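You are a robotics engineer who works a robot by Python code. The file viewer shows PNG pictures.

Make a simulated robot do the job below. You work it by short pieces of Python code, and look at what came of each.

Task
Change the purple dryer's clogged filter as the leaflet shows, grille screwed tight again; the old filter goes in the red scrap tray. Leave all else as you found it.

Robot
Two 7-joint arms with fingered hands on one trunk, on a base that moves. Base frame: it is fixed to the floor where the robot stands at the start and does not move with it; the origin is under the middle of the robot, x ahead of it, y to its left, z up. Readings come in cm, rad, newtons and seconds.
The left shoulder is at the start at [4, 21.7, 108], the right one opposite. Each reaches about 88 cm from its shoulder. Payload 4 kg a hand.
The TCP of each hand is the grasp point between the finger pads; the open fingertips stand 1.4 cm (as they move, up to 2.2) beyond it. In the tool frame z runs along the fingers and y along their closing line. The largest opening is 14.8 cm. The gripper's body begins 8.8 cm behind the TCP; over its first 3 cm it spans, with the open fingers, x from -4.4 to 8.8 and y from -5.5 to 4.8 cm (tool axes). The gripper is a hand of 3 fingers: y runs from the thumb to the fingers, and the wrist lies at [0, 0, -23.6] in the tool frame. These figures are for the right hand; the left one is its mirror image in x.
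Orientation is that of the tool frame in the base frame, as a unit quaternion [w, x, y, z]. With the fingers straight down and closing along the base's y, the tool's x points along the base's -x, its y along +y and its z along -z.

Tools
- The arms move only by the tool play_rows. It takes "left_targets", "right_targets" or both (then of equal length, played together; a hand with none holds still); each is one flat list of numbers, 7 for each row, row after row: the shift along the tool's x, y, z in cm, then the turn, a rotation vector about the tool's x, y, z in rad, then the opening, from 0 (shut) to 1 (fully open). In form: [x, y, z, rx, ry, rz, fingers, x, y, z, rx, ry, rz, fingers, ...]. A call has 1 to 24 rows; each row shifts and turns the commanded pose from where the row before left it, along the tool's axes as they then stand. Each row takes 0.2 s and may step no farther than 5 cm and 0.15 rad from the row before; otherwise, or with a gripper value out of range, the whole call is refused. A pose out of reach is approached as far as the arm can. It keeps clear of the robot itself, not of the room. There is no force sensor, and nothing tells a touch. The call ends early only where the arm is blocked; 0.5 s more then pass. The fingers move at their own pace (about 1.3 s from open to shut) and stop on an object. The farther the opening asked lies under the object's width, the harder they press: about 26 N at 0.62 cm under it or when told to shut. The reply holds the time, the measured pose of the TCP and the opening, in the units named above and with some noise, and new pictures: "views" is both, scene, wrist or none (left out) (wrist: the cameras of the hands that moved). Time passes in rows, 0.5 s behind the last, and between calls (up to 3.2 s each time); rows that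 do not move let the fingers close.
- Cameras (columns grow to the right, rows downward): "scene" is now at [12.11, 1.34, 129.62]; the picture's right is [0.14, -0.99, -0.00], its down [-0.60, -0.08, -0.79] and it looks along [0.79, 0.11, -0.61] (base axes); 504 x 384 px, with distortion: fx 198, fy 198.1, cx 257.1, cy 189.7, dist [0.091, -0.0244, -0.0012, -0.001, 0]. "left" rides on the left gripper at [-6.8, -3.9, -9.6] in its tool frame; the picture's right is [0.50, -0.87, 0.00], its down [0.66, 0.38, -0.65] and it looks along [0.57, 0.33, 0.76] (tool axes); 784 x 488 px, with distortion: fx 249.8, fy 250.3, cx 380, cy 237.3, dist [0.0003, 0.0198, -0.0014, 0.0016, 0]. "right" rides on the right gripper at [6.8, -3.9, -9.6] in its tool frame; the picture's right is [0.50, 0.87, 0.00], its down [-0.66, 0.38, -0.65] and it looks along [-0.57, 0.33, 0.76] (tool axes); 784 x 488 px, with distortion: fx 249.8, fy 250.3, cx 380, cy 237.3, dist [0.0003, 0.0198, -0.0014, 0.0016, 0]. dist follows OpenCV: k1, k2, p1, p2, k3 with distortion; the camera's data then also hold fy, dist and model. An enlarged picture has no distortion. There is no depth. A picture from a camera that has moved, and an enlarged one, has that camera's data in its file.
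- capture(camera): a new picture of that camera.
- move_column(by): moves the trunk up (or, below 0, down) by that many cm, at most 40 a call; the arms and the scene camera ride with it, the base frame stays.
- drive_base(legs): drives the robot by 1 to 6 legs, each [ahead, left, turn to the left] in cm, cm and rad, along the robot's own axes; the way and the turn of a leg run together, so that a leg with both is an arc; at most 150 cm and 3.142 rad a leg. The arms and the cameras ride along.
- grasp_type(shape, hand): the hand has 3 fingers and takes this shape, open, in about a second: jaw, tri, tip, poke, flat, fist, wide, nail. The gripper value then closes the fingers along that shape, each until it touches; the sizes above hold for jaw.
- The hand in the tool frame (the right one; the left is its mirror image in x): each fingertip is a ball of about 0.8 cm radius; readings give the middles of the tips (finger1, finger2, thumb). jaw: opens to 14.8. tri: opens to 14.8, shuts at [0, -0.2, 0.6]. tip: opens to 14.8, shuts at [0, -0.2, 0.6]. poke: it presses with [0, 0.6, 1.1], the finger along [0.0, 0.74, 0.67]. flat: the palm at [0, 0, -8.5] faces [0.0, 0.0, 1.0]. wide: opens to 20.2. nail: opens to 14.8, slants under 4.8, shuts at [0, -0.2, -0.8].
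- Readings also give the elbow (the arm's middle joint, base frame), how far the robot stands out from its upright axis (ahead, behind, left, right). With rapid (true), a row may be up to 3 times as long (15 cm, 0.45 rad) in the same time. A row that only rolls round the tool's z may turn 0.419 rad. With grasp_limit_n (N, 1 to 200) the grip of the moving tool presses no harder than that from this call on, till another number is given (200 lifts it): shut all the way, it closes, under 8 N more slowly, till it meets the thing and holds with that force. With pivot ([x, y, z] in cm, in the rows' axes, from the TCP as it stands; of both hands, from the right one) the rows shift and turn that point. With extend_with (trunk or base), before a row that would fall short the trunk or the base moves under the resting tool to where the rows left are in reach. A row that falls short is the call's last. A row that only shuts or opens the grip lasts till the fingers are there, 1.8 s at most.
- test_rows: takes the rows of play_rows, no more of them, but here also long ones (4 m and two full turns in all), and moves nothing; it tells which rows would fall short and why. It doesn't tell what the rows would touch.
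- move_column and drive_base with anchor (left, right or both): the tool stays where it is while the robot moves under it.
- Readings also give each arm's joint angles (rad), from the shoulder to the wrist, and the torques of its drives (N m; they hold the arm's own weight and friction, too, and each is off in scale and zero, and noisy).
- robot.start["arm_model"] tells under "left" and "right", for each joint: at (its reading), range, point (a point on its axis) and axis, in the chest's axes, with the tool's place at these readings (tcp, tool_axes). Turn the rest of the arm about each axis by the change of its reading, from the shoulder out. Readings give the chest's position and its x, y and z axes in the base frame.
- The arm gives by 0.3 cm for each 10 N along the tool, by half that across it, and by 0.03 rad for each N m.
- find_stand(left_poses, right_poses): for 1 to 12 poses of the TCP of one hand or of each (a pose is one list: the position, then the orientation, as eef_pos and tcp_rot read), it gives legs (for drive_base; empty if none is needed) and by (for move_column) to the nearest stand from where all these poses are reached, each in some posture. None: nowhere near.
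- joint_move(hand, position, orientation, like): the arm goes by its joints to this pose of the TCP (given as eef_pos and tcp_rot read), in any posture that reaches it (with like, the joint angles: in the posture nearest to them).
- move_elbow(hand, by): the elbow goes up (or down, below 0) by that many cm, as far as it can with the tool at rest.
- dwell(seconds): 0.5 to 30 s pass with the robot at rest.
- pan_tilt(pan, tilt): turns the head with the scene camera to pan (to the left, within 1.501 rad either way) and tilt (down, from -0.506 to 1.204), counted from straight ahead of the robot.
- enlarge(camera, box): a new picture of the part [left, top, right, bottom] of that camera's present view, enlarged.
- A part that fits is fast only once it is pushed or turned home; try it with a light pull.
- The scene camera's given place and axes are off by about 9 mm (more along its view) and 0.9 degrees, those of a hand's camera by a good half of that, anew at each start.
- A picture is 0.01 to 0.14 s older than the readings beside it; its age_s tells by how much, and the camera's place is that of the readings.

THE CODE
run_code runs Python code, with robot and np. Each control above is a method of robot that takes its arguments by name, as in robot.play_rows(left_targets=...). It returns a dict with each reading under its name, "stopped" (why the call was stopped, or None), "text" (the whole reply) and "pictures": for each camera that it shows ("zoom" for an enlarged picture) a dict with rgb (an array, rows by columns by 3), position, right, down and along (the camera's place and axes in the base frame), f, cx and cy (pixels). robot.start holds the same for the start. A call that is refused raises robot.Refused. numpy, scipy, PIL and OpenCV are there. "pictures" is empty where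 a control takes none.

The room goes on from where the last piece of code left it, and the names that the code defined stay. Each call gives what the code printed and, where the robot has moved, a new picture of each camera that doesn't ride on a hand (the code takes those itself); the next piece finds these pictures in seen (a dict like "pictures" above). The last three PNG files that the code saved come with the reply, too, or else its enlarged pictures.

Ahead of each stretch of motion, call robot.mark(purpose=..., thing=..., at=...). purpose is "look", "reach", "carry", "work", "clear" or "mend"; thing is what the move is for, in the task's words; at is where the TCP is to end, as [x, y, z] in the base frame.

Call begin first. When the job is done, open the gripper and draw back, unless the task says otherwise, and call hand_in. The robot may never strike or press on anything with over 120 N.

Request:
begin()

```text
The code runs in /workdir/runs/start0.
clock: 0.0
left_eef_pos: [41.33, 18.49, 113.4]
left_tcp_rot: [-0.001, 0.0, 1.0, 0.0]
left_opening: 14.8
left_shape: jaw
left_fingertips: [[-7.07, 4.12, 0.56], [7.11, 4.12, 0.59], [0.08, -8.2, 0.67]]
left_joint angles: [2.264, 0.646, -1.604, 1.712, -1.838, 2.361, -1.306]
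left_joint torques: [12.42, -3.29, 4.43, -2.3, 0.03, 0.1, 0.09]
left_elbow: [27.69, 41.41, 127.9]
right_eef_pos: [35.73, -13.78, 118.79]
right_tcp_rot: [-0.001, 0.001, 1.0, 0.001]
right_opening: 14.8
right_shape: jaw
right_fingertips: [[7.11, 4.09, 0.61], [-7.05, 4.13, 0.6], [-0.01, -8.16, 0.62]]
right_joint angles: [2.314, 0.543, -1.433, 1.71, -1.822, 2.522, 1.934]
right_joint torques: [12.41, -2.83, 4.0, -2.11, 0.07, 0.09, -0.08]
right_elbow: [27.92, -37.62, 130.56]
trunk travel left (down, up): [-25.0, 25.6]
robot x, y, heading: [0.47, -0.08, 0.001]
stands out: [50.8, 27.6, 47.9, 44.7]
chest position: [0.31, -0.03, 107.97]
chest axes: [[1.0, 0.0, -0.004], [0.0, 1.0, -0.0002], [0.004, 0.0002, 1.0]]
head pan, tilt: [0.136, 0.653]
at 0 s; pictures: scene
```

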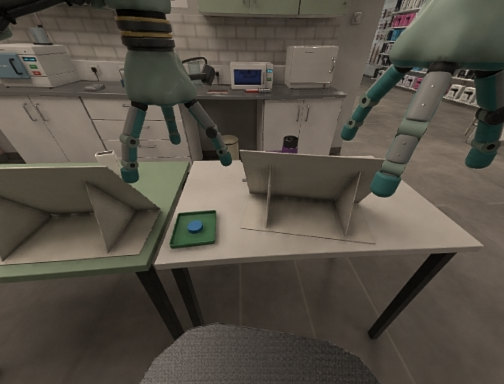

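```python
from PIL import Image
import os, json
print(os.getcwd(), os.listdir('.'))
print({k:(v if k not in ('pictures','text') else '...') for k,v in robot.start.items()})
def save(p,name,scale=1):
    im=Image.fromarray(np.asarray(p['rgb']).astype(np.uint8))
    if scale!=1: im=im.resize((int(im.width*scale),int(im.height*scale)),Image.LANCZOS)
    im.save(name)
r=robot.capture(camera='scene'); s0=r['pictures']['scene']; save(s0,'s0.png',2.5)
r=robot.capture(camera='left'); l0=r['pictures']['left']; save(l0,'l0.png',1.5)
r=robot.capture(camera='right'); r0=r['pictures']['right']; save(r0,'r0.png',1.5)
print({k:v for k,v in s0.items() if k!='rgb'})
print(r.keys())
```

```text
/workdir/runs/start0 ['now.json', '.link', '.new', '.mark', '.shown', 'printed.txt', 'pics']
{'stopped': None, 'text': '...', 'clock': 0.0, 'left_eef_pos': [41.33, 18.49, 113.4], 'left_tcp_rot': [-0.001, 0.0, 1.0, 0.0], 'left_opening': 14.8, 'left_shape': 'jaw', 'left_fingertips': [[-7.07, 4.12, 0.56], [7.11, 4.12, 0.59], [0.08, -8.2, 0.67]], 'left_joint angles': [2.264, 0.646, -1.604, 1.712, -1.838, 2.361, -1.306], 'left_joint torques': [12.42, -3.29, 4.43, -2.3, 0.03, 0.1, 0.09], 'left_elbow': [27.69, 41.41, 127.9], 'right_eef_pos': [35.73, -13.78, 118.79], 'right_tcp_rot': [-0.001, 0.001, 1.0, 0.001], 'right_opening': 14.8, 'right_shape': 'jaw', 'right_fingertips': [[7.11, 4.09, 0.61], [-7.05, 4.13, 0.6], [-0.01, -8.16, 0.62]], 'right_joint angles': [2.314, 0.543, -1.433, 1.71, -1.822, 2.522, 1.934], 'right_joint torques': [12.41, -2.83, 4.0, -2.11, 0.07, 0.09, -0.08], 'right_elbow': [27.92, -37.62, 130.56], 'trunk travel left (down, up)': [-25.0, 25.6], 'robot x, y, heading': [0.47, -0.08, 0.001], 'stands out': [50.8, 27.6, 47.9, 44.7], 'chest position': [0.31, -0.03, 107.97], 'chest axes': [[1.0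, 0.0, -0.004], [0.0, 1.0, -0.0002], [0.004, 0.0002, 1.0]], 'head pan, tilt': [0.136, 0.653], 'pictures': '...', 'arm_model': {'left': {'at': [2.26439, 0.64664, -1.60396, 1.71234, -1.83783, 2.36108, -1.30533], 'range': [[-1.15192, 2.96706], [-0.40143, 2.56563], [-2.56563, 2.56563], [0.03491, 2.51327], [-2.86234, 2.86234], [-2.86234, 2.86234], [-3.00197, 3.00197]], 'point': [[3.57, 14.62, 0.1], [3.57, 21.63, 0.1], [10.28, 28.23, 5.72], [27.37, 41.24, 19.91], [32.87, 34.91, 24.13], [40.27, 18.39, 29.52], [40.31, 18.39, 24.02]], 'axis': [[0.0, -1.0, -0.0002], [-0.6423, -0.0002, 0.7664], [-0.6117, -0.6023, -0.5128], [0.6266, 0.0267, -0.7789], [-0.3917, 0.8748, -0.2852], [0.2236, 0.8355, 0.5019], [-0.007, -0.0001, 1.0]], 'slides': [False, False, False, False, False, False, False], 'tcp': [40.44, 18.39, 5.95], 'tool_axes': [[-1.0, -0.0001, -0.007], [-0.0001, 1.0, 0.0002], [0.007, 0.0001, -1.0]]}, 'right': {'at': [2.31396, 0.54192, -1.43274, 1.7106, -1.8223, 2.52148, 1.934], 'range': [[-1.15192, 2.96706], [-0.40143, 2.56563], [-2.56563, 2.56563], [0.03491, 2.51327], [-2.86234, 2.86234], [-2.86234, 2.86234], [-3.00197, 3.00197]], 'point': [[3.57, -14.66, 0.09], [3.57, -21.68, 0.09], [10.46, -27.33, 6.47], [27.38, -37.97, 22.7], [31.06, -31.04, 27.84], [34.67, -13.82, 34.7], [34.7, -13.81, 29.2]], 'axis': [[0.0, -1.0, -0.0002], [0.6795, 0.0001, -0.7337], [0.6286, -0.5159, 0.582], [-0.7251, -0.118, 0.6785], [0.1911, 0.912, 0.3629], [-0.303, 0.811, -0.5005], [0.0058, 0.0018, -1.0]], 'slides': [False, False, False, False, False, False, False], 'tcp': [34.81, -13.77, 11.13], 'tool_axes': [[-1.0, 0.0021, -0.0058], [0.0021, 1.0, 0.0018], [0.0058, 0.0018, -1.0]]}}}
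{'position': array([ 12.11,   1.34, 129.62]), 'right': array([ 1.350e-01, -9.908e-01, -3.000e-04]), 'down': array([-0.6043, -0.0821, -0.7925]), 'along': array([ 0.7853,  0.1072, -0.6098]), 'f': 198.0, 'cx': 257.1, 'cy': 189.7, 'fy': 198.1, 'dist': array([ 0.091 , -0.0244, -0.0012, -0.001 ,  0.    ]), 'model': 'radial', 'age_s': 0.028}
dict_keys(['stopped', 'text', 'taken', 'pictures'])
at 0 s; pictures: s0.png, l0.png, r0.png
```

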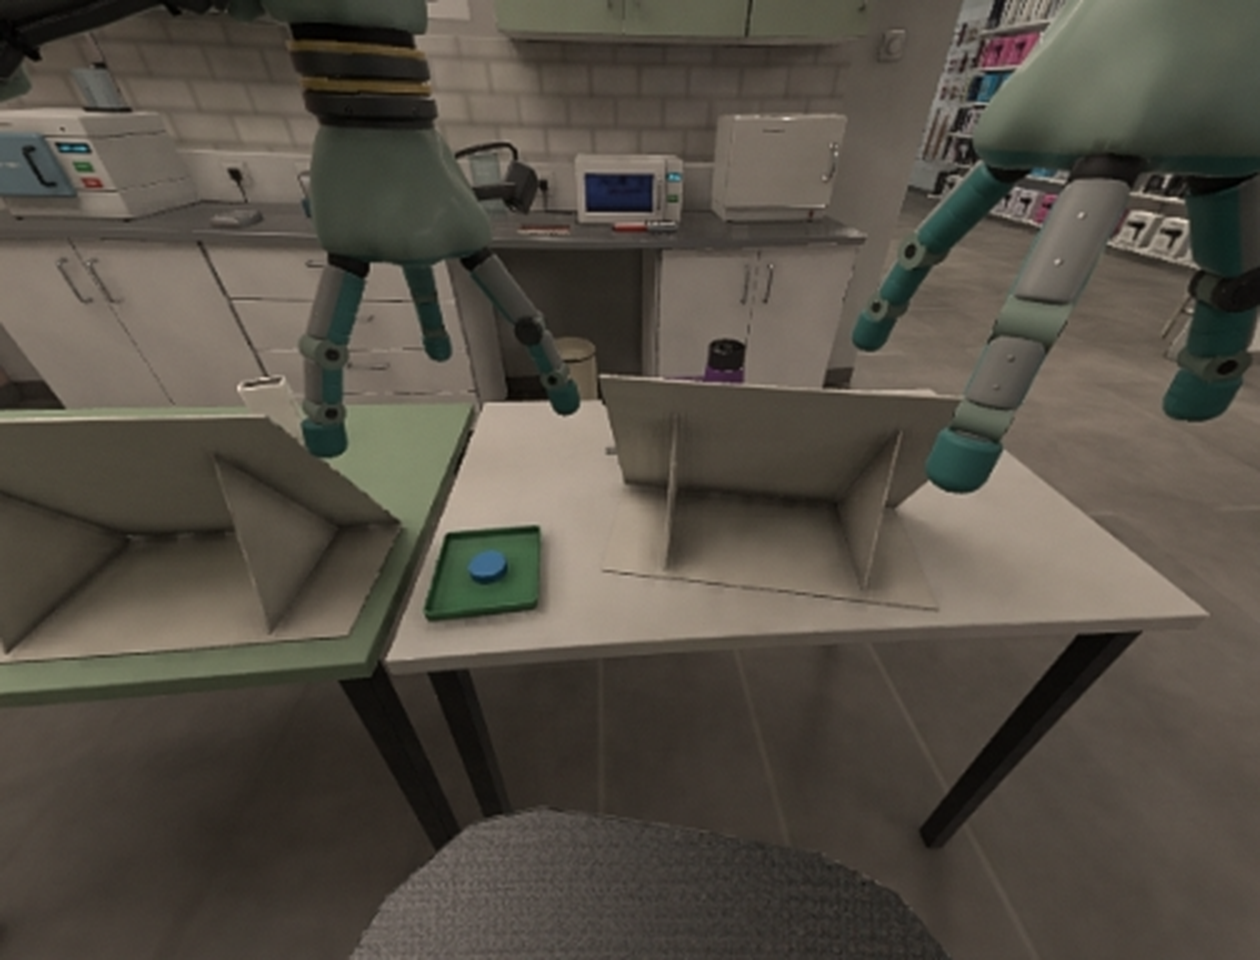

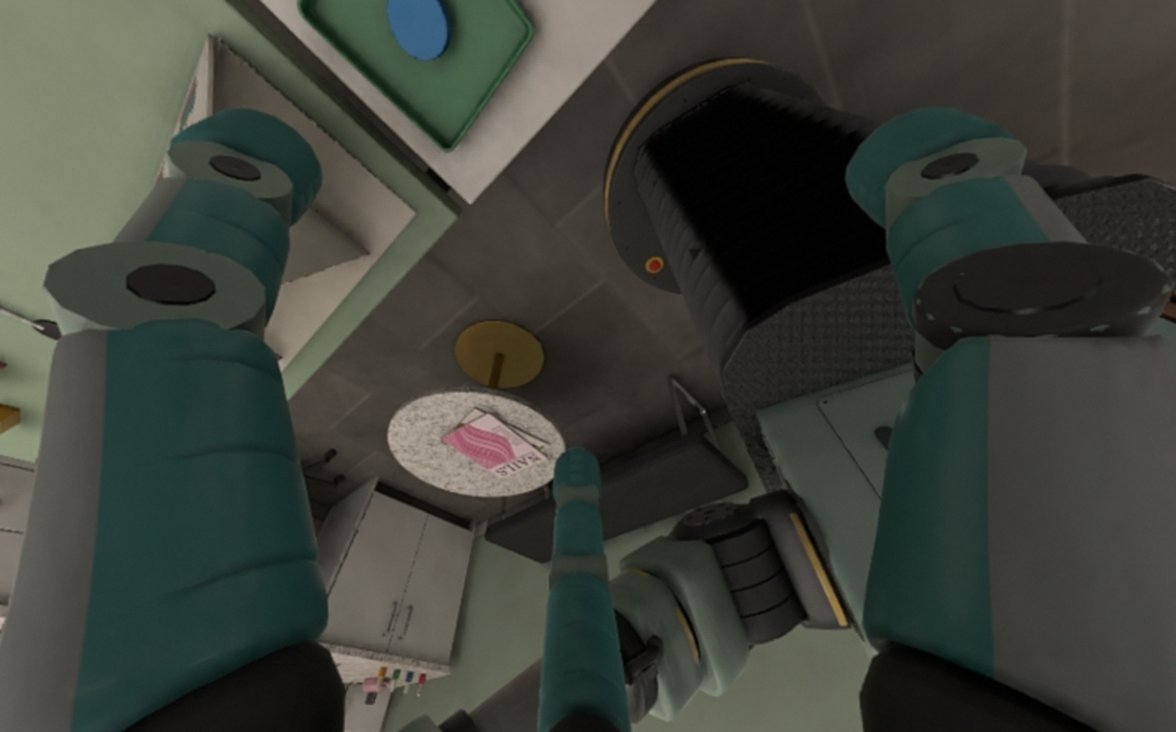

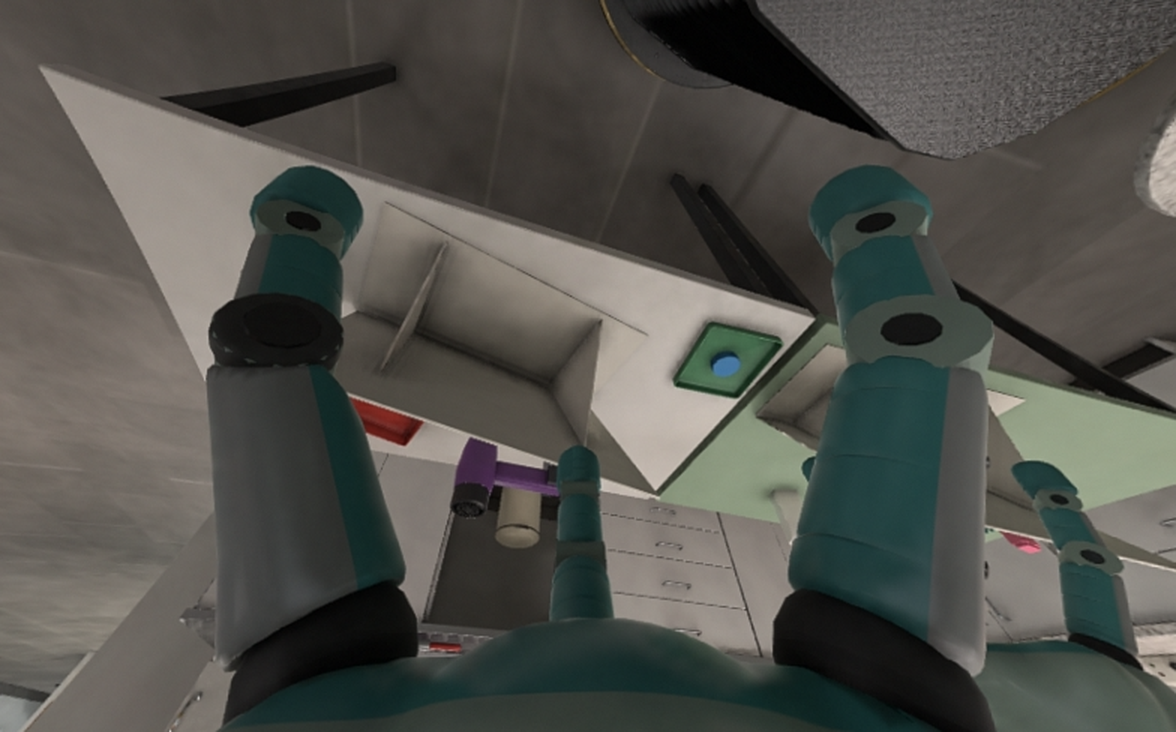

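```python
robot.mark(purpose="look", thing="way round the table", at=[35.7,-13.8,118.8])
r=robot.pan_tilt(pan=-0.85,tilt=0.6); s1=r['pictures']['scene']; save(s1,'s1.png',2.5)
print(r['text'])
```

```text
clock: 1.7
left_eef_pos: [41.36, 18.5, 113.38]
left_tcp_rot: [-0.001, 0.0, 1.0, 0.0]
left_opening: 14.8
left_shape: jaw
left_fingertips: [[-7.07, 4.12, 0.56], [7.11, 4.12, 0.59], [0.08, -8.2, 0.67]]
left_joint angles: [2.264, 0.646, -1.606, 1.71, -1.838, 2.361, -1.307]
left_joint torques: [12.26, -3.36, 4.66, -1.84, 0.04, 0.12, 0.15]
left_elbow: [27.69, 41.41, 127.9]
right_eef_pos: [35.77, -13.78, 118.79]
right_tcp_rot: [-0.002, 0.001, 1.0, 0.001]
right_opening: 14.8
right_shape: jaw
right_fingertips: [[7.11, 4.09, 0.61], [-7.05, 4.13, 0.6], [-0.01, -8.16, 0.62]]
right_joint angles: [2.314, 0.541, -1.435, 1.709, -1.822, 2.522, 1.932]
right_joint torques: [12.3, -2.91, 3.98, -1.99, 0.08, 0.1, -0.09]
right_elbow: [27.95, -37.95, 130.55]
trunk travel left (down, up): [-25.0, 25.6]
robot x, y, heading: [0.47, -0.08, 0.001]
stands out: [50.8, 27.6, 47.9, 44.7]
chest position: [0.31, -0.03, 107.97]
chest axes: [[1.0, 0.0, -0.004], [0.0, 1.0, -0.0002], [0.004, 0.0002, 1.0]]
head pan, tilt: [-0.852, 0.6]
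at 2 s; pictures: scene, s1.png
```

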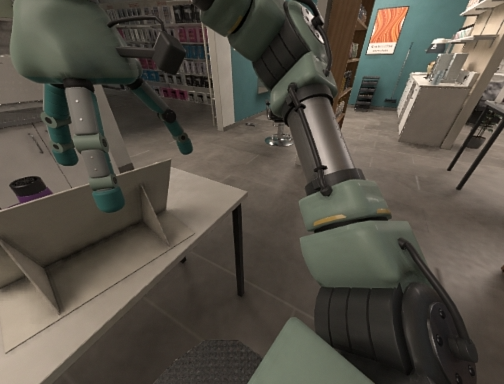

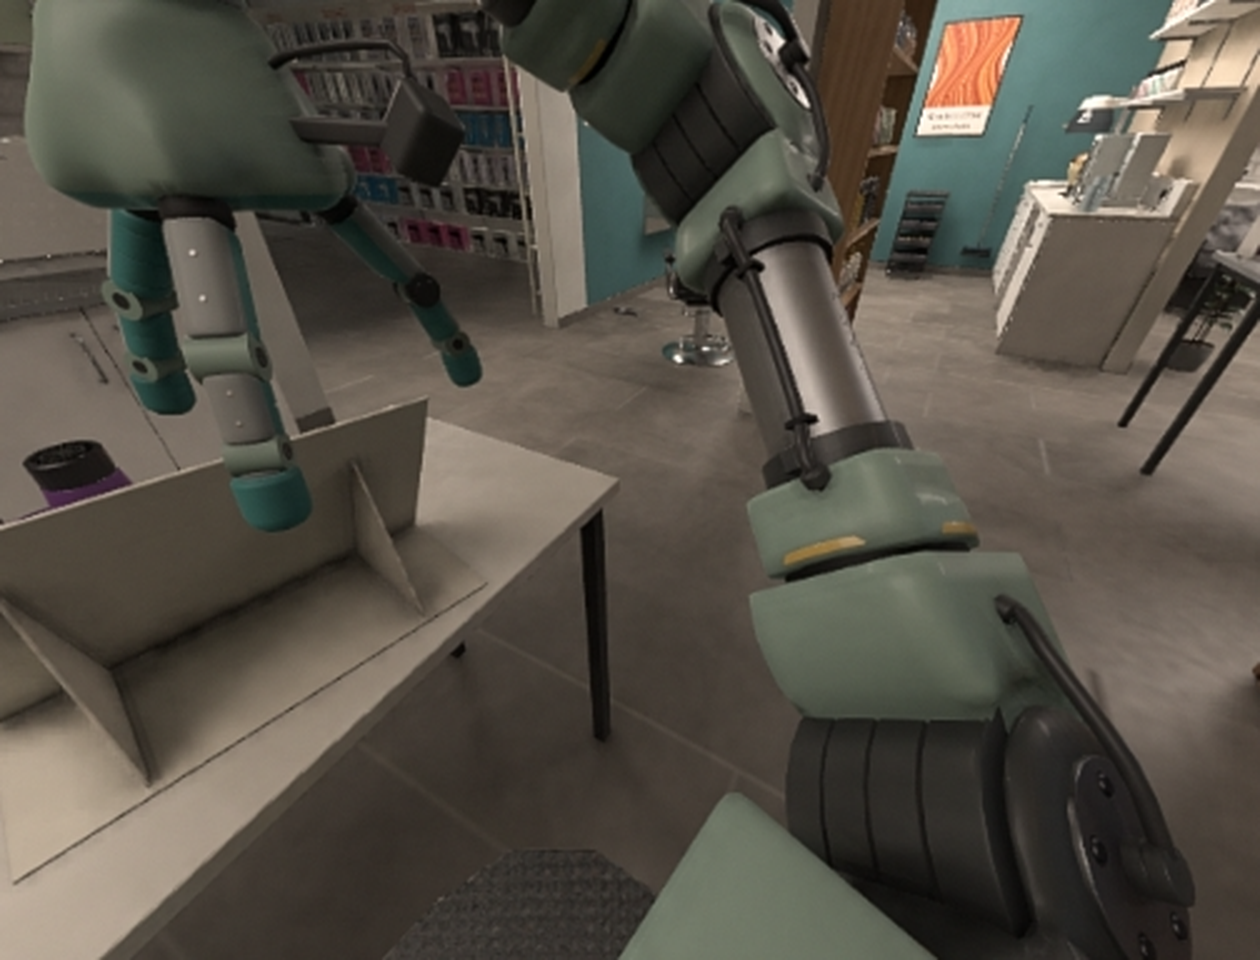

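```python
import cv2
from scipy.spatial.transform import Rotation as Rot
def ray(p,u,v):
    K=np.array([[p['f'],0,p['cx']],[0,p.get('fy',p['f']),p['cy']],[0,0,1]],float)
    d=p.get('dist',None)
    if d is None: x=(u-p['cx'])/p['f']; y=(v-p['cy'])/p.get('fy',p['f'])
    else:
        x,y=cv2.undistortPointsIter(np.array([[[u,v]]],float),K,np.array(d,float),None,None,(3,100,1e-9))[0,0]
    w=x*np.array(p['right'])+y*np.array(p['down'])+np.array(p['along'])
    return np.array(p['position'],float),w/np.linalg.norm(w)
def onz(p,u,v,z):
    o,d=ray(p,u,v); return o+d*(z-o[2])/d[2]
def tri(*obs):
    A=np.zeros((3,3));b=np.zeros(3);rs=[]
    for p,u,v in obs:
        o,d=ray(p,u,v);M=np.eye(3)-np.outer(d,d);A+=M;b+=M@o;rs.append((o,M))
    X=np.linalg.solve(A,b)
    return X,[round(float(np.linalg.norm(M@(X-o))),2) for o,M in rs]
def proj(p,X):
    X=np.atleast_2d(np.array(X,float))-np.array(p['position'])
    c=np.stack([X@np.array(p['right']),X@np.array(p['down']),X@np.array(p['along'])],1)
    K=np.array([[p['f'],0,p['cx']],[0,p.get('fy',p['f']),p['cy']],[0,0,1]],float)
    d=p.get('dist',None); d=np.zeros(5) if d is None else np.array(d,float)
    return cv2.projectPoints(c,np.zeros(3),np.zeros(3),K,d)[0][:,0]
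np.set_printoptions(precision=2,suppress=True,linewidth=150)
print('corner near right',tri((s0,1207/2.5,615/2.5),(r0,40/1.5,66/1.5),(s1,619/2.5,483/2.5)))
print('corner near left',tri((s0,386/2.5,660/2.5),(r0,815/1.5,317/1.5),(l0,470/1.5,203/1.5)))
print('far left',tri((s0,483/2.5,402/2.5),(r0,657/1.5,491/1.5)))
print('blue',tri((s0,488/2.5,564/2.5),(r0,726/1.5,365/1.5),(l0,417/1.5,20/1.5)))
print('grille',tri((s0,727/2.5,346/2.5),(r0,468/1.5,508/1.5),(s1,65/2.5,455/2.5)))
for nm,u,v in [('cab right foot',825,392),('wall corner',850,388),('bin',575,402),('cab',660,400)]:
    print(nm,onz(s0,u/2.5,v/2.5,0))
for nm,u,v in [('wall corner',333,420),('leg',601,740),('chair',700,365),('wall2',555,327),('leg t',1148,473),('leg t2',1125,427),('white thing',745,412)]:
    print(nm,onz(s1,u/2.5,v/2.5,0))
for z in (85,90,92): print(z,onz(s0,866/2.5,236/2.5,z),onz(s0,300/2.5,238/2.5,z))
```

```text
corner near right (array([ 60.1 , -60.13,  78.16]), [0.6, 1.16, 0.57])
corner near left (array([40.07, 33.03, 79.02]), [0.61, 0.79, 1.25])
far left (array([91.63, 42.97, 81.47]), [0.58, 0.58])
blue (array([53.72, 26.62, 80.79]), [0.7, 0.9, 1.57])
grille (array([90.58, -2.23, 97.18]), [0.73, 0.13, 0.86])
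cab right foot [264.03 -63.3    0.  ]
wall corner [270.14 -77.07   0.  ]
bin [236.06  67.93   0.  ]
cab [244.37  23.77   0.  ]
wall corner [289.48 -79.44   0.  ]
leg [ 62.  -52.2   0. ]
chair [ 190.58 -274.05    0.  ]
wall2 [ 323.07 -259.8     0.  ]
leg t [ -32.94 -298.04    0.  ]
leg t2 [ -22.14 -343.56    0.  ]
white thing [ 131.14 -235.      0.  ]
85 [220.18 -51.81  85.  ] [185.06 143.37  85.  ]
90 [196.86 -45.86  90.  ] [165.68 127.45  90.  ]
92 [187.54 -43.48  92.  ] [157.93 121.08  92.  ]
at 2 s; pictures: none, as the robot has not moved
```

```python
th0=np.arctan2(20,93.2)
N=np.array([np.cos(th0),np.sin(th0)]);T=np.array([np.sin(th0),-np.cos(th0)])
def twist(p,q):
    dth=q[2]-p[2]
    c,s=np.cos(p[2]),np.sin(p[2])
    d=np.array([[c,s],[-s,c]])@(np.array(q[:2])-np.array(p[:2]))
    if abs(dth)<1e-4: return [float(d[0]),float(d[1]),float(dth)]
    V=np.array([[np.sin(dth),-(1-np.cos(dth))],[1-np.cos(dth),np.sin(dth)]])/dth
    v=np.linalg.solve(V,d); return [float(v[0]),float(v[1]),float(dth)]
def W(n,t,h): 
    x=n*N+t*T; return [x[0],x[1],th0+h]
p0=[0.47,-0.08,0.001]
w1=W(0,65,0); w2=W(75,140,np.pi/2)
legs=[twist(p0,w1),twist(w1,w2)]
print(legs,w1,w2)
robot.mark(purpose="look", thing="leaflet and purple dryer", at=[w2[0]+36*np.cos(w2[2])+14*np.sin(w2[2]),w2[1]+36*np.sin(w2[2])-14*np.cos(w2[2]),118.8])
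r=robot.drive_base(legs=legs); s2=r['pictures']['scene']; save(s2,'s2.png',2.5)
print(r['stopped'],r['robot x, y, heading'],r['clock'])
```

```text
[[6.377838259339943, -64.63046274620879, 0.21038641644999373], [-2.6916129792812833e-15, -117.80972450961724, 1.5707963267948966]] [np.float64(13.638017718965713), np.float64(-63.553162570380216), np.float64(0.21138641644999373)] [np.float64(102.70476420667255), np.float64(-121.14756047585848), np.float64(1.7821827432448902)]
None [103.46, -120.23, 1.81] 11.2
at 11 s; pictures: scene, s2.png
```

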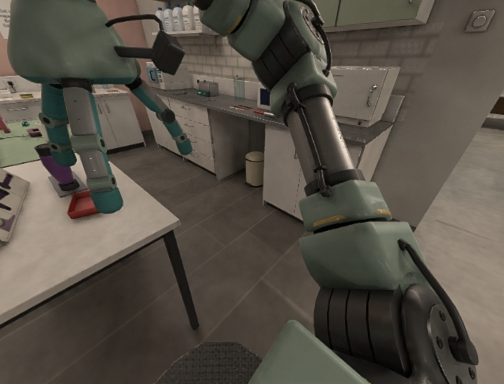

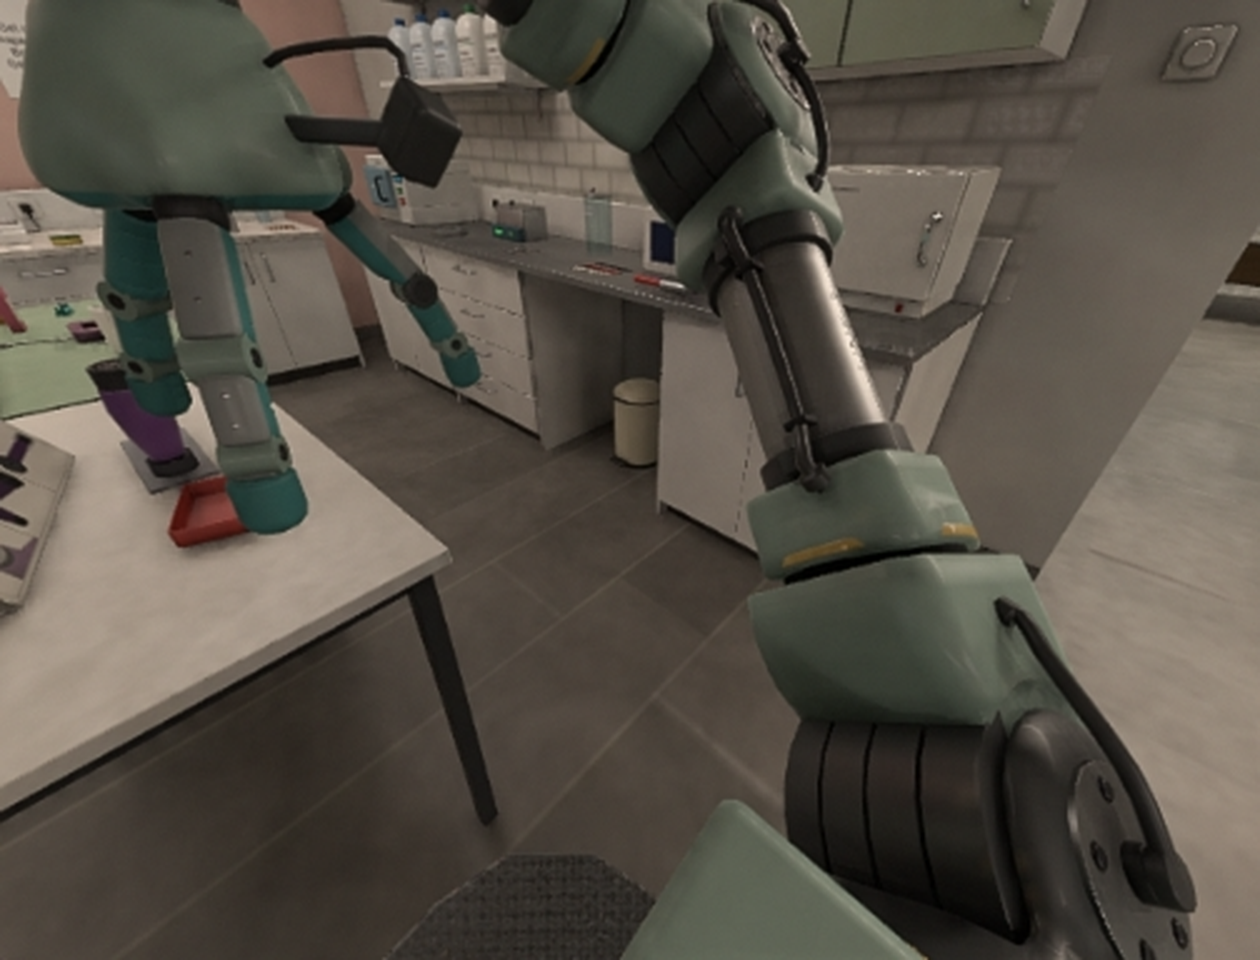

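```python
def nt(X): return np.array([X[:2]@N,X[:2]@T,X[2]])
print('corner',nt(onz(s2,452/2.5,557/2.5,79)),'leg',nt(onz(s2,488/2.5,823/2.5,0)))
print('far left corner',nt(onz(s2,272/2.5,402/2.5,79)))
print('cab',nt(onz(s2,662/2.5,512/2.5,0)),nt(onz(s2,1037/2.5,578/2.5,0)),nt(onz(s2,548/2.5,448/2.5,0)))
print('counter corner',nt(onz(s2,915/2.5,352/2.5,90)))
X,e=tri((s0,727/2.5,346/2.5),(r0,468/1.5,508/1.5),(s1,65/2.5,455/2.5),(s2,108/2.5,366/2.5));print(X,nt(X),e)
print('tray',nt(onz(s2,215/2.5,515/2.5,80)),'base',nt(onz(s2,172/2.5,465/2.5,80)))
r=robot.capture(camera='left'); l2=r['pictures']['left']; save(l2,'l2.png',1.5)
r=robot.capture(camera='right'); r2=r['pictures']['right']; save(r2,'r2.png',1.5)
```

```text
corner [103.78  73.92  79.  ] leg [97.62 70.36  0.  ]
far left corner [103.61   1.82  79.  ]
cab [208.04  27.04   0.  ] [268.88 145.     0.  ] [207.95 -48.14   0.  ]
counter corner [200.33 102.31  90.  ]
[86.92 -2.59 98.61] [84.44 20.77 98.61] [1.05, 0.51, 0.79, 0.54]
tray [84.8  40.68 80.  ] base [83.97 19.63 80.  ]
at 11 s; pictures: l2.png, r2.png
```

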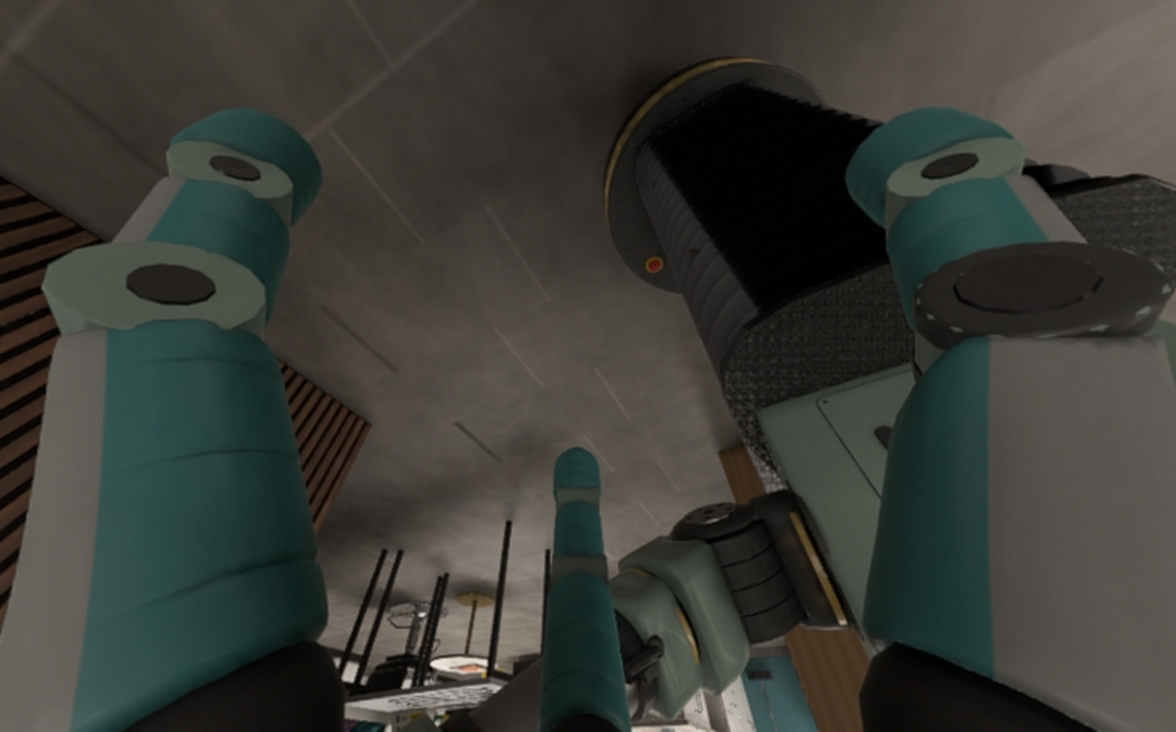

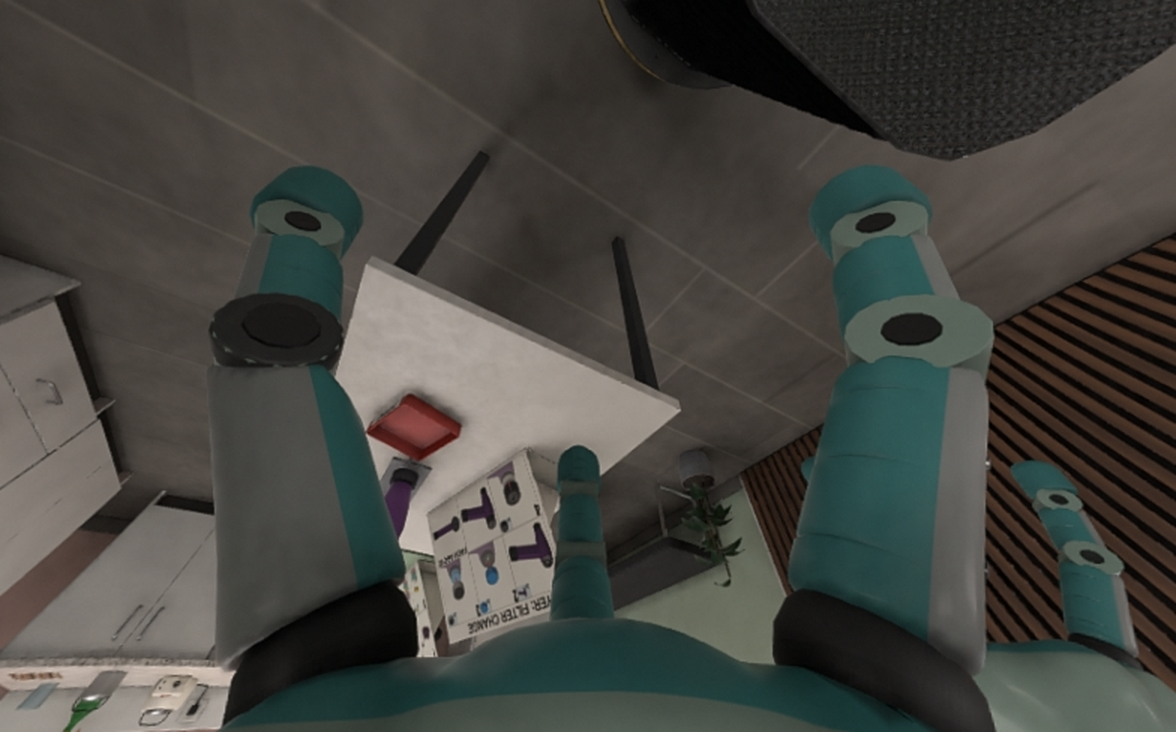

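```python
p=[103.46,-120.23,1.81]
w3=W(148,65,np.pi); w4=W(143,16,np.pi)
legs=[twist(p,w3),twist(w3,w4)]
print(legs,w3,w4)
robot.mark(purpose="look", thing="leaflet and purple dryer", at=[w4[0]+36*np.cos(w4[2])+14*np.sin(w4[2]),w4[1]+36*np.sin(w4[2])-14*np.cos(w4[2]),118.8])
r=robot.drive_base(legs=legs); 
print(r['stopped'],r['robot x, y, heading'],r['clock'])
r=robot.pan_tilt(pan=0.0,tilt=0.6); s3=r['pictures']['scene']; save(s3,'s3.png',2.5)
print(r['text'])
```

```text
[[0.1227394727513214, -114.50864327201461, 1.5429790700397867], [5.000000000000035, -49.00000000000001, 0.0]] [np.float64(158.3436801869084), np.float64(-32.50044530258136), np.float64(3.352979070039787)] [np.float64(143.1740081702742), np.float64(14.359783579784821), np.float64(3.352979070039787)]
None [146.05, 14.78, -2.95] 20.1
clock: 21.7
left_eef_pos: [108.75, -11.35, 113.35]
left_tcp_rot: [0.0, 0.995, 0.097, 0.001]
left_opening: 14.8
left_shape: jaw
left_fingertips: [[-7.07, 4.12, 0.56], [7.11, 4.12, 0.59], [0.08, -8.2, 0.67]]
left_joint angles: [2.264, 0.646, -1.604, 1.712, -1.838, 2.361, -1.306]
left_joint torques: [12.18, -3.39, 4.81, -2.12, 0.11, 0.09, 0.13]
left_elbow: [126.42, -31.06, 127.9]
right_eef_pos: [108.09, 21.28, 118.64]
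right_tcp_rot: [0.0, 0.995, 0.095, 0.002]
right_opening: 14.8
right_shape: jaw
right_fingertips: [[7.11, 4.09, 0.61], [-7.05, 4.13, 0.6], [-0.01, -8.16, 0.62]]
right_joint angles: [2.314, 0.541, -1.433, 1.709, -1.822, 2.522, 1.932]
right_joint torques: [12.47, -2.84, 3.92, -2.14, 0.06, 0.1, -0.08]
right_elbow: [111.24, 46.56, 130.49]
trunk travel left (down, up): [-25.0, 25.6]
robot x, y, heading: [146.05, 14.77, -2.948]
stands out: [50.8, 27.6, 47.9, 44.7]
chest position: [145.47, 14.57, 107.94]
chest axes: [[-0.9814, -0.1917, -0.004], [0.1917, -0.9815, -0.0002], [-0.0039, -0.0009, 1.0]]
head pan, tilt: [-0.002, 0.6]
at 22 s; pictures: scene, s3.png
```

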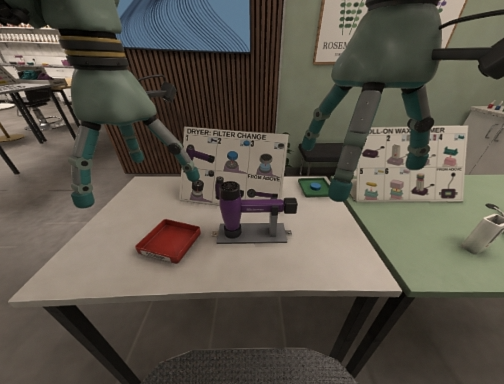

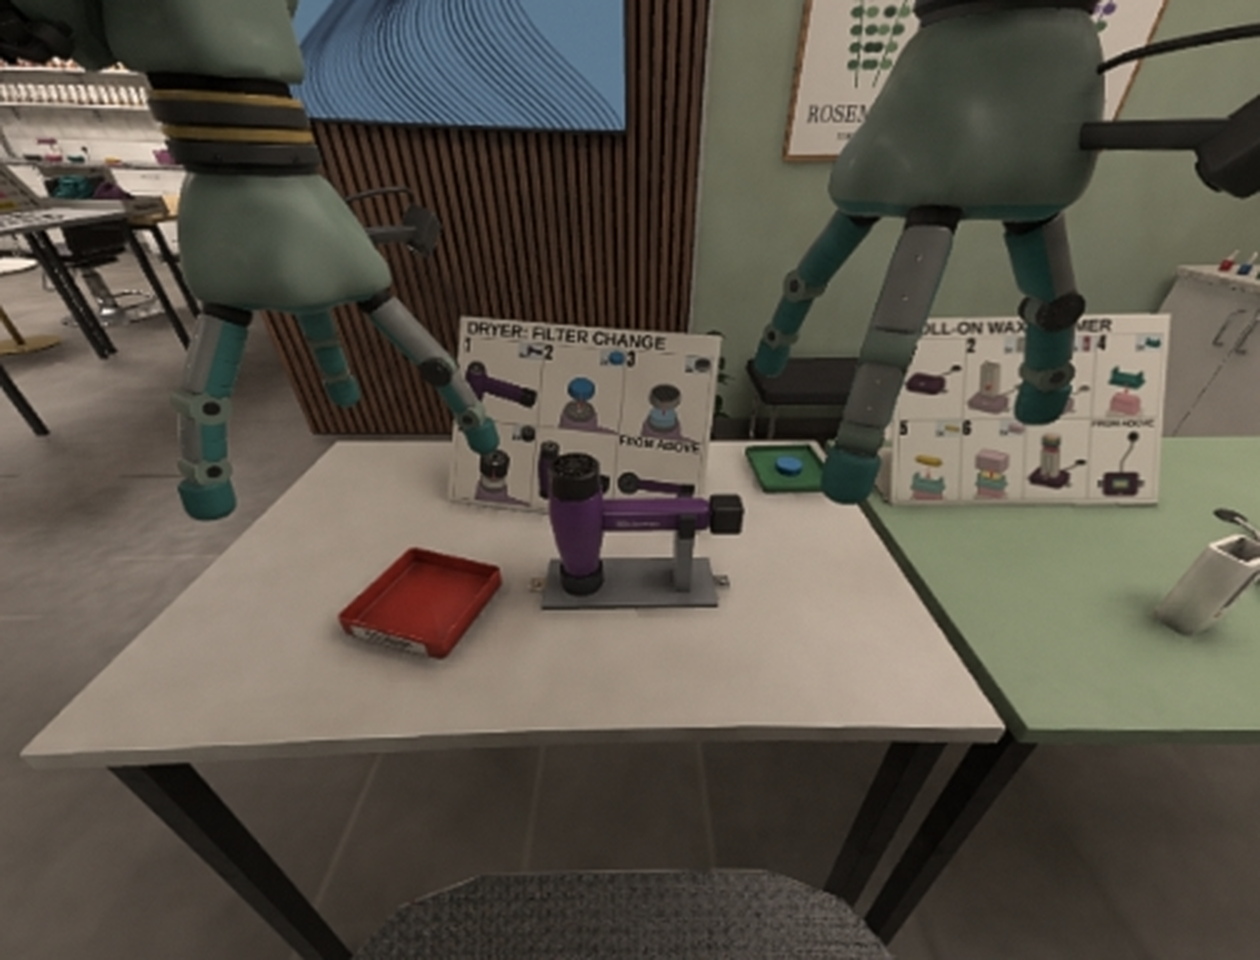

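```python
def zoom(cam,box,name,scale=1):
    r=robot.enlarge(camera=cam,box=box); p=r['pictures']['zoom']; save(p,name,scale); return p
z1=zoom('scene',[175,120,295,210],'z1.png',2)
print(z1['rgb'].shape,{k:v for k,v in z1.items() if k!='rgb'})
z2=zoom('scene',[205,172,305,252],'z2.png',2)
z3=zoom('scene',[285,165,345,210],'z3.png',2)
```

```text
(383, 504, 3) {'position': array([133.7 ,  12.31, 130.13]), 'right': array([-0.19,  0.98,  0.  ]), 'down': array([ 0.56,  0.11, -0.82]), 'along': array([-0.81, -0.16, -0.57]), 'f': 841.6, 'cx': 343.4, 'cy': 294.4, 'age_s': 0.026}
at 22 s; pictures: z1.png, z2.png, z3.png
```

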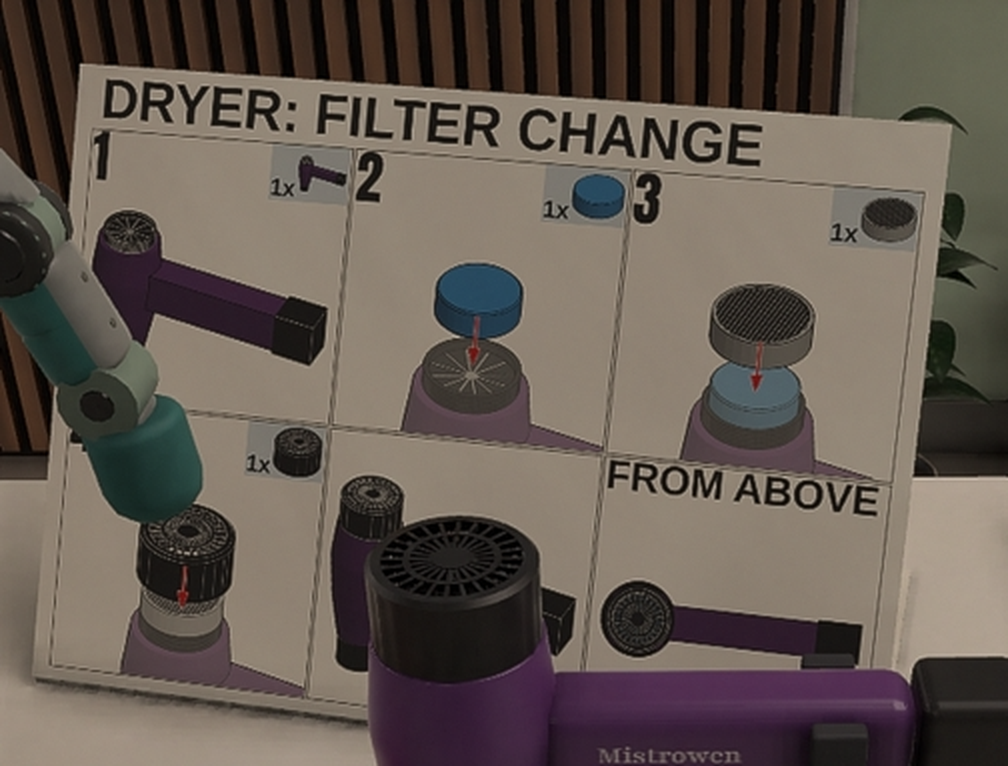

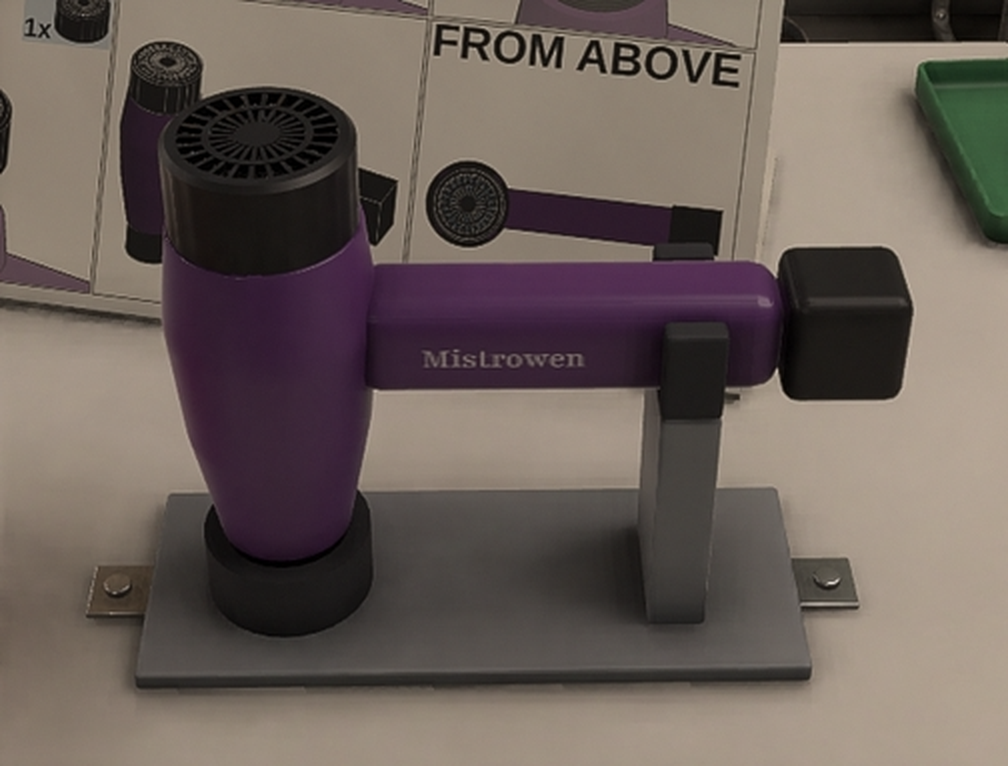

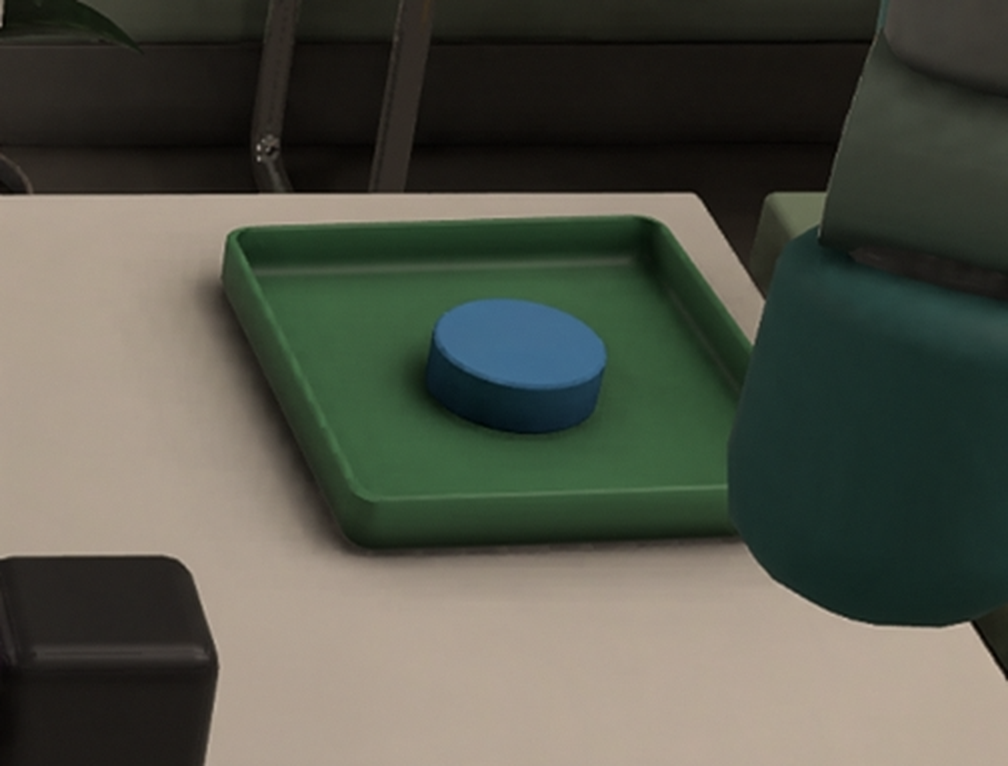

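```python
z4=zoom('scene',[212,135,292,180],'z4.png',2.4)
z5=zoom('scene',[180,165,250,205],'z5.png',2.4)
z6=zoom('scene',[125,210,215,272],'z6.png',2)
```

```text
at 22 s; pictures: z4.png, z5.png, z6.png
```

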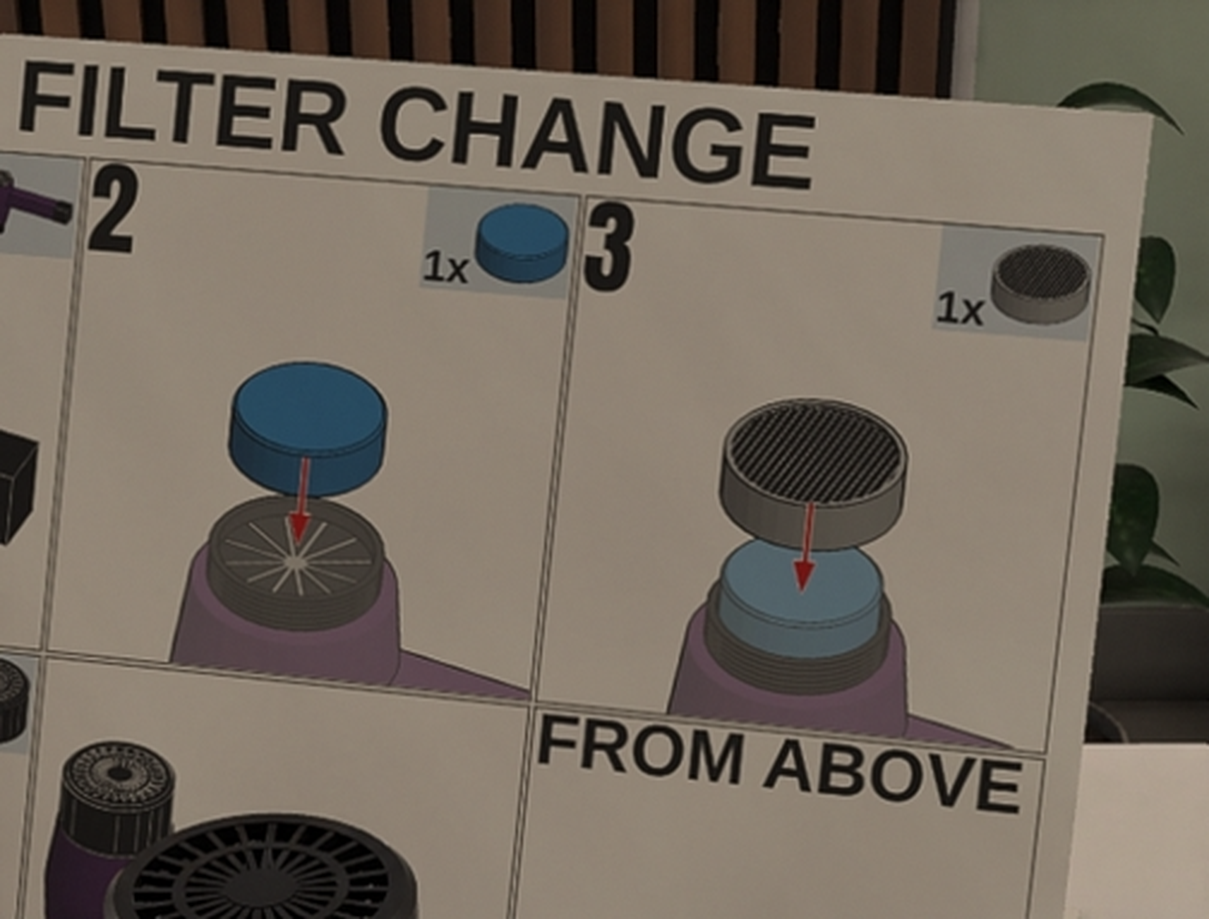

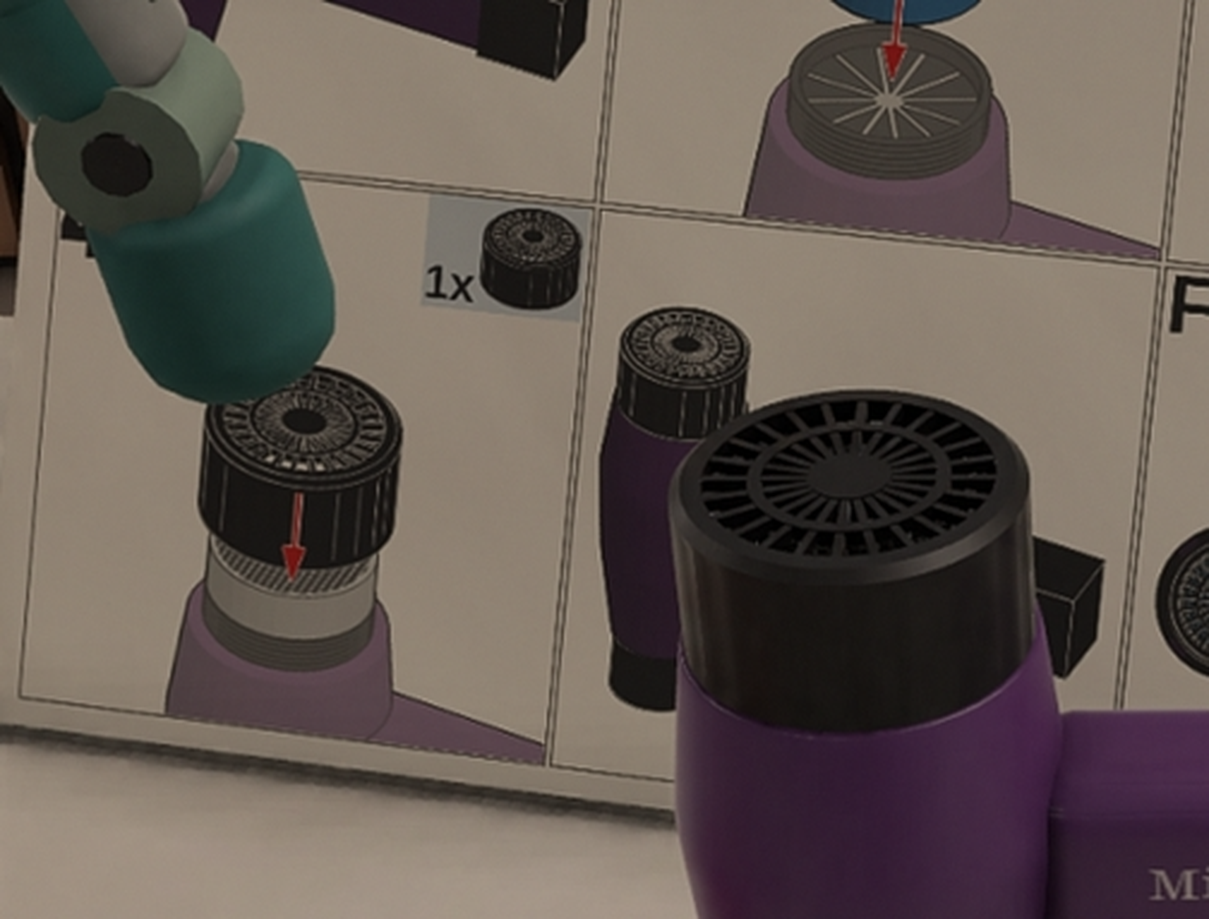

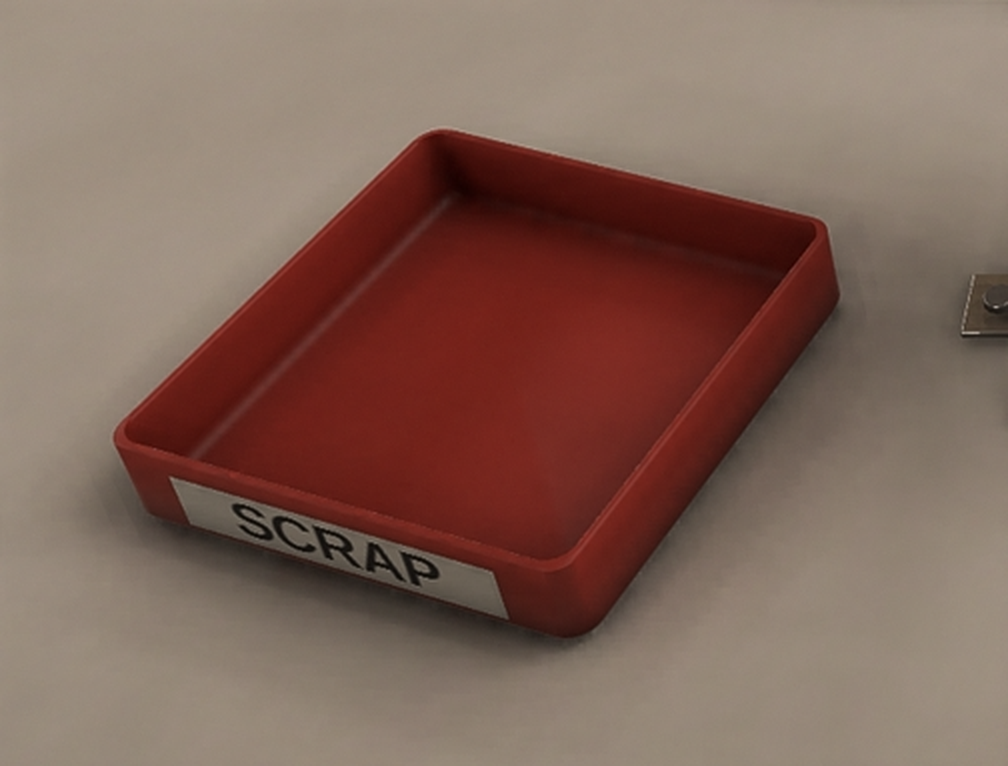

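```python
r=robot.capture(camera='left'); l3=r['pictures']['left']; save(l3,'l3.png',1.5)
r=robot.capture(camera='right'); r3=r['pictures']['right']; save(r3,'r3.png',1.5)
z7=zoom('scene',[210,175,252,207],'z7.png',2)
```

```text
at 22 s; pictures: l3.png, r3.png, z7.png
```

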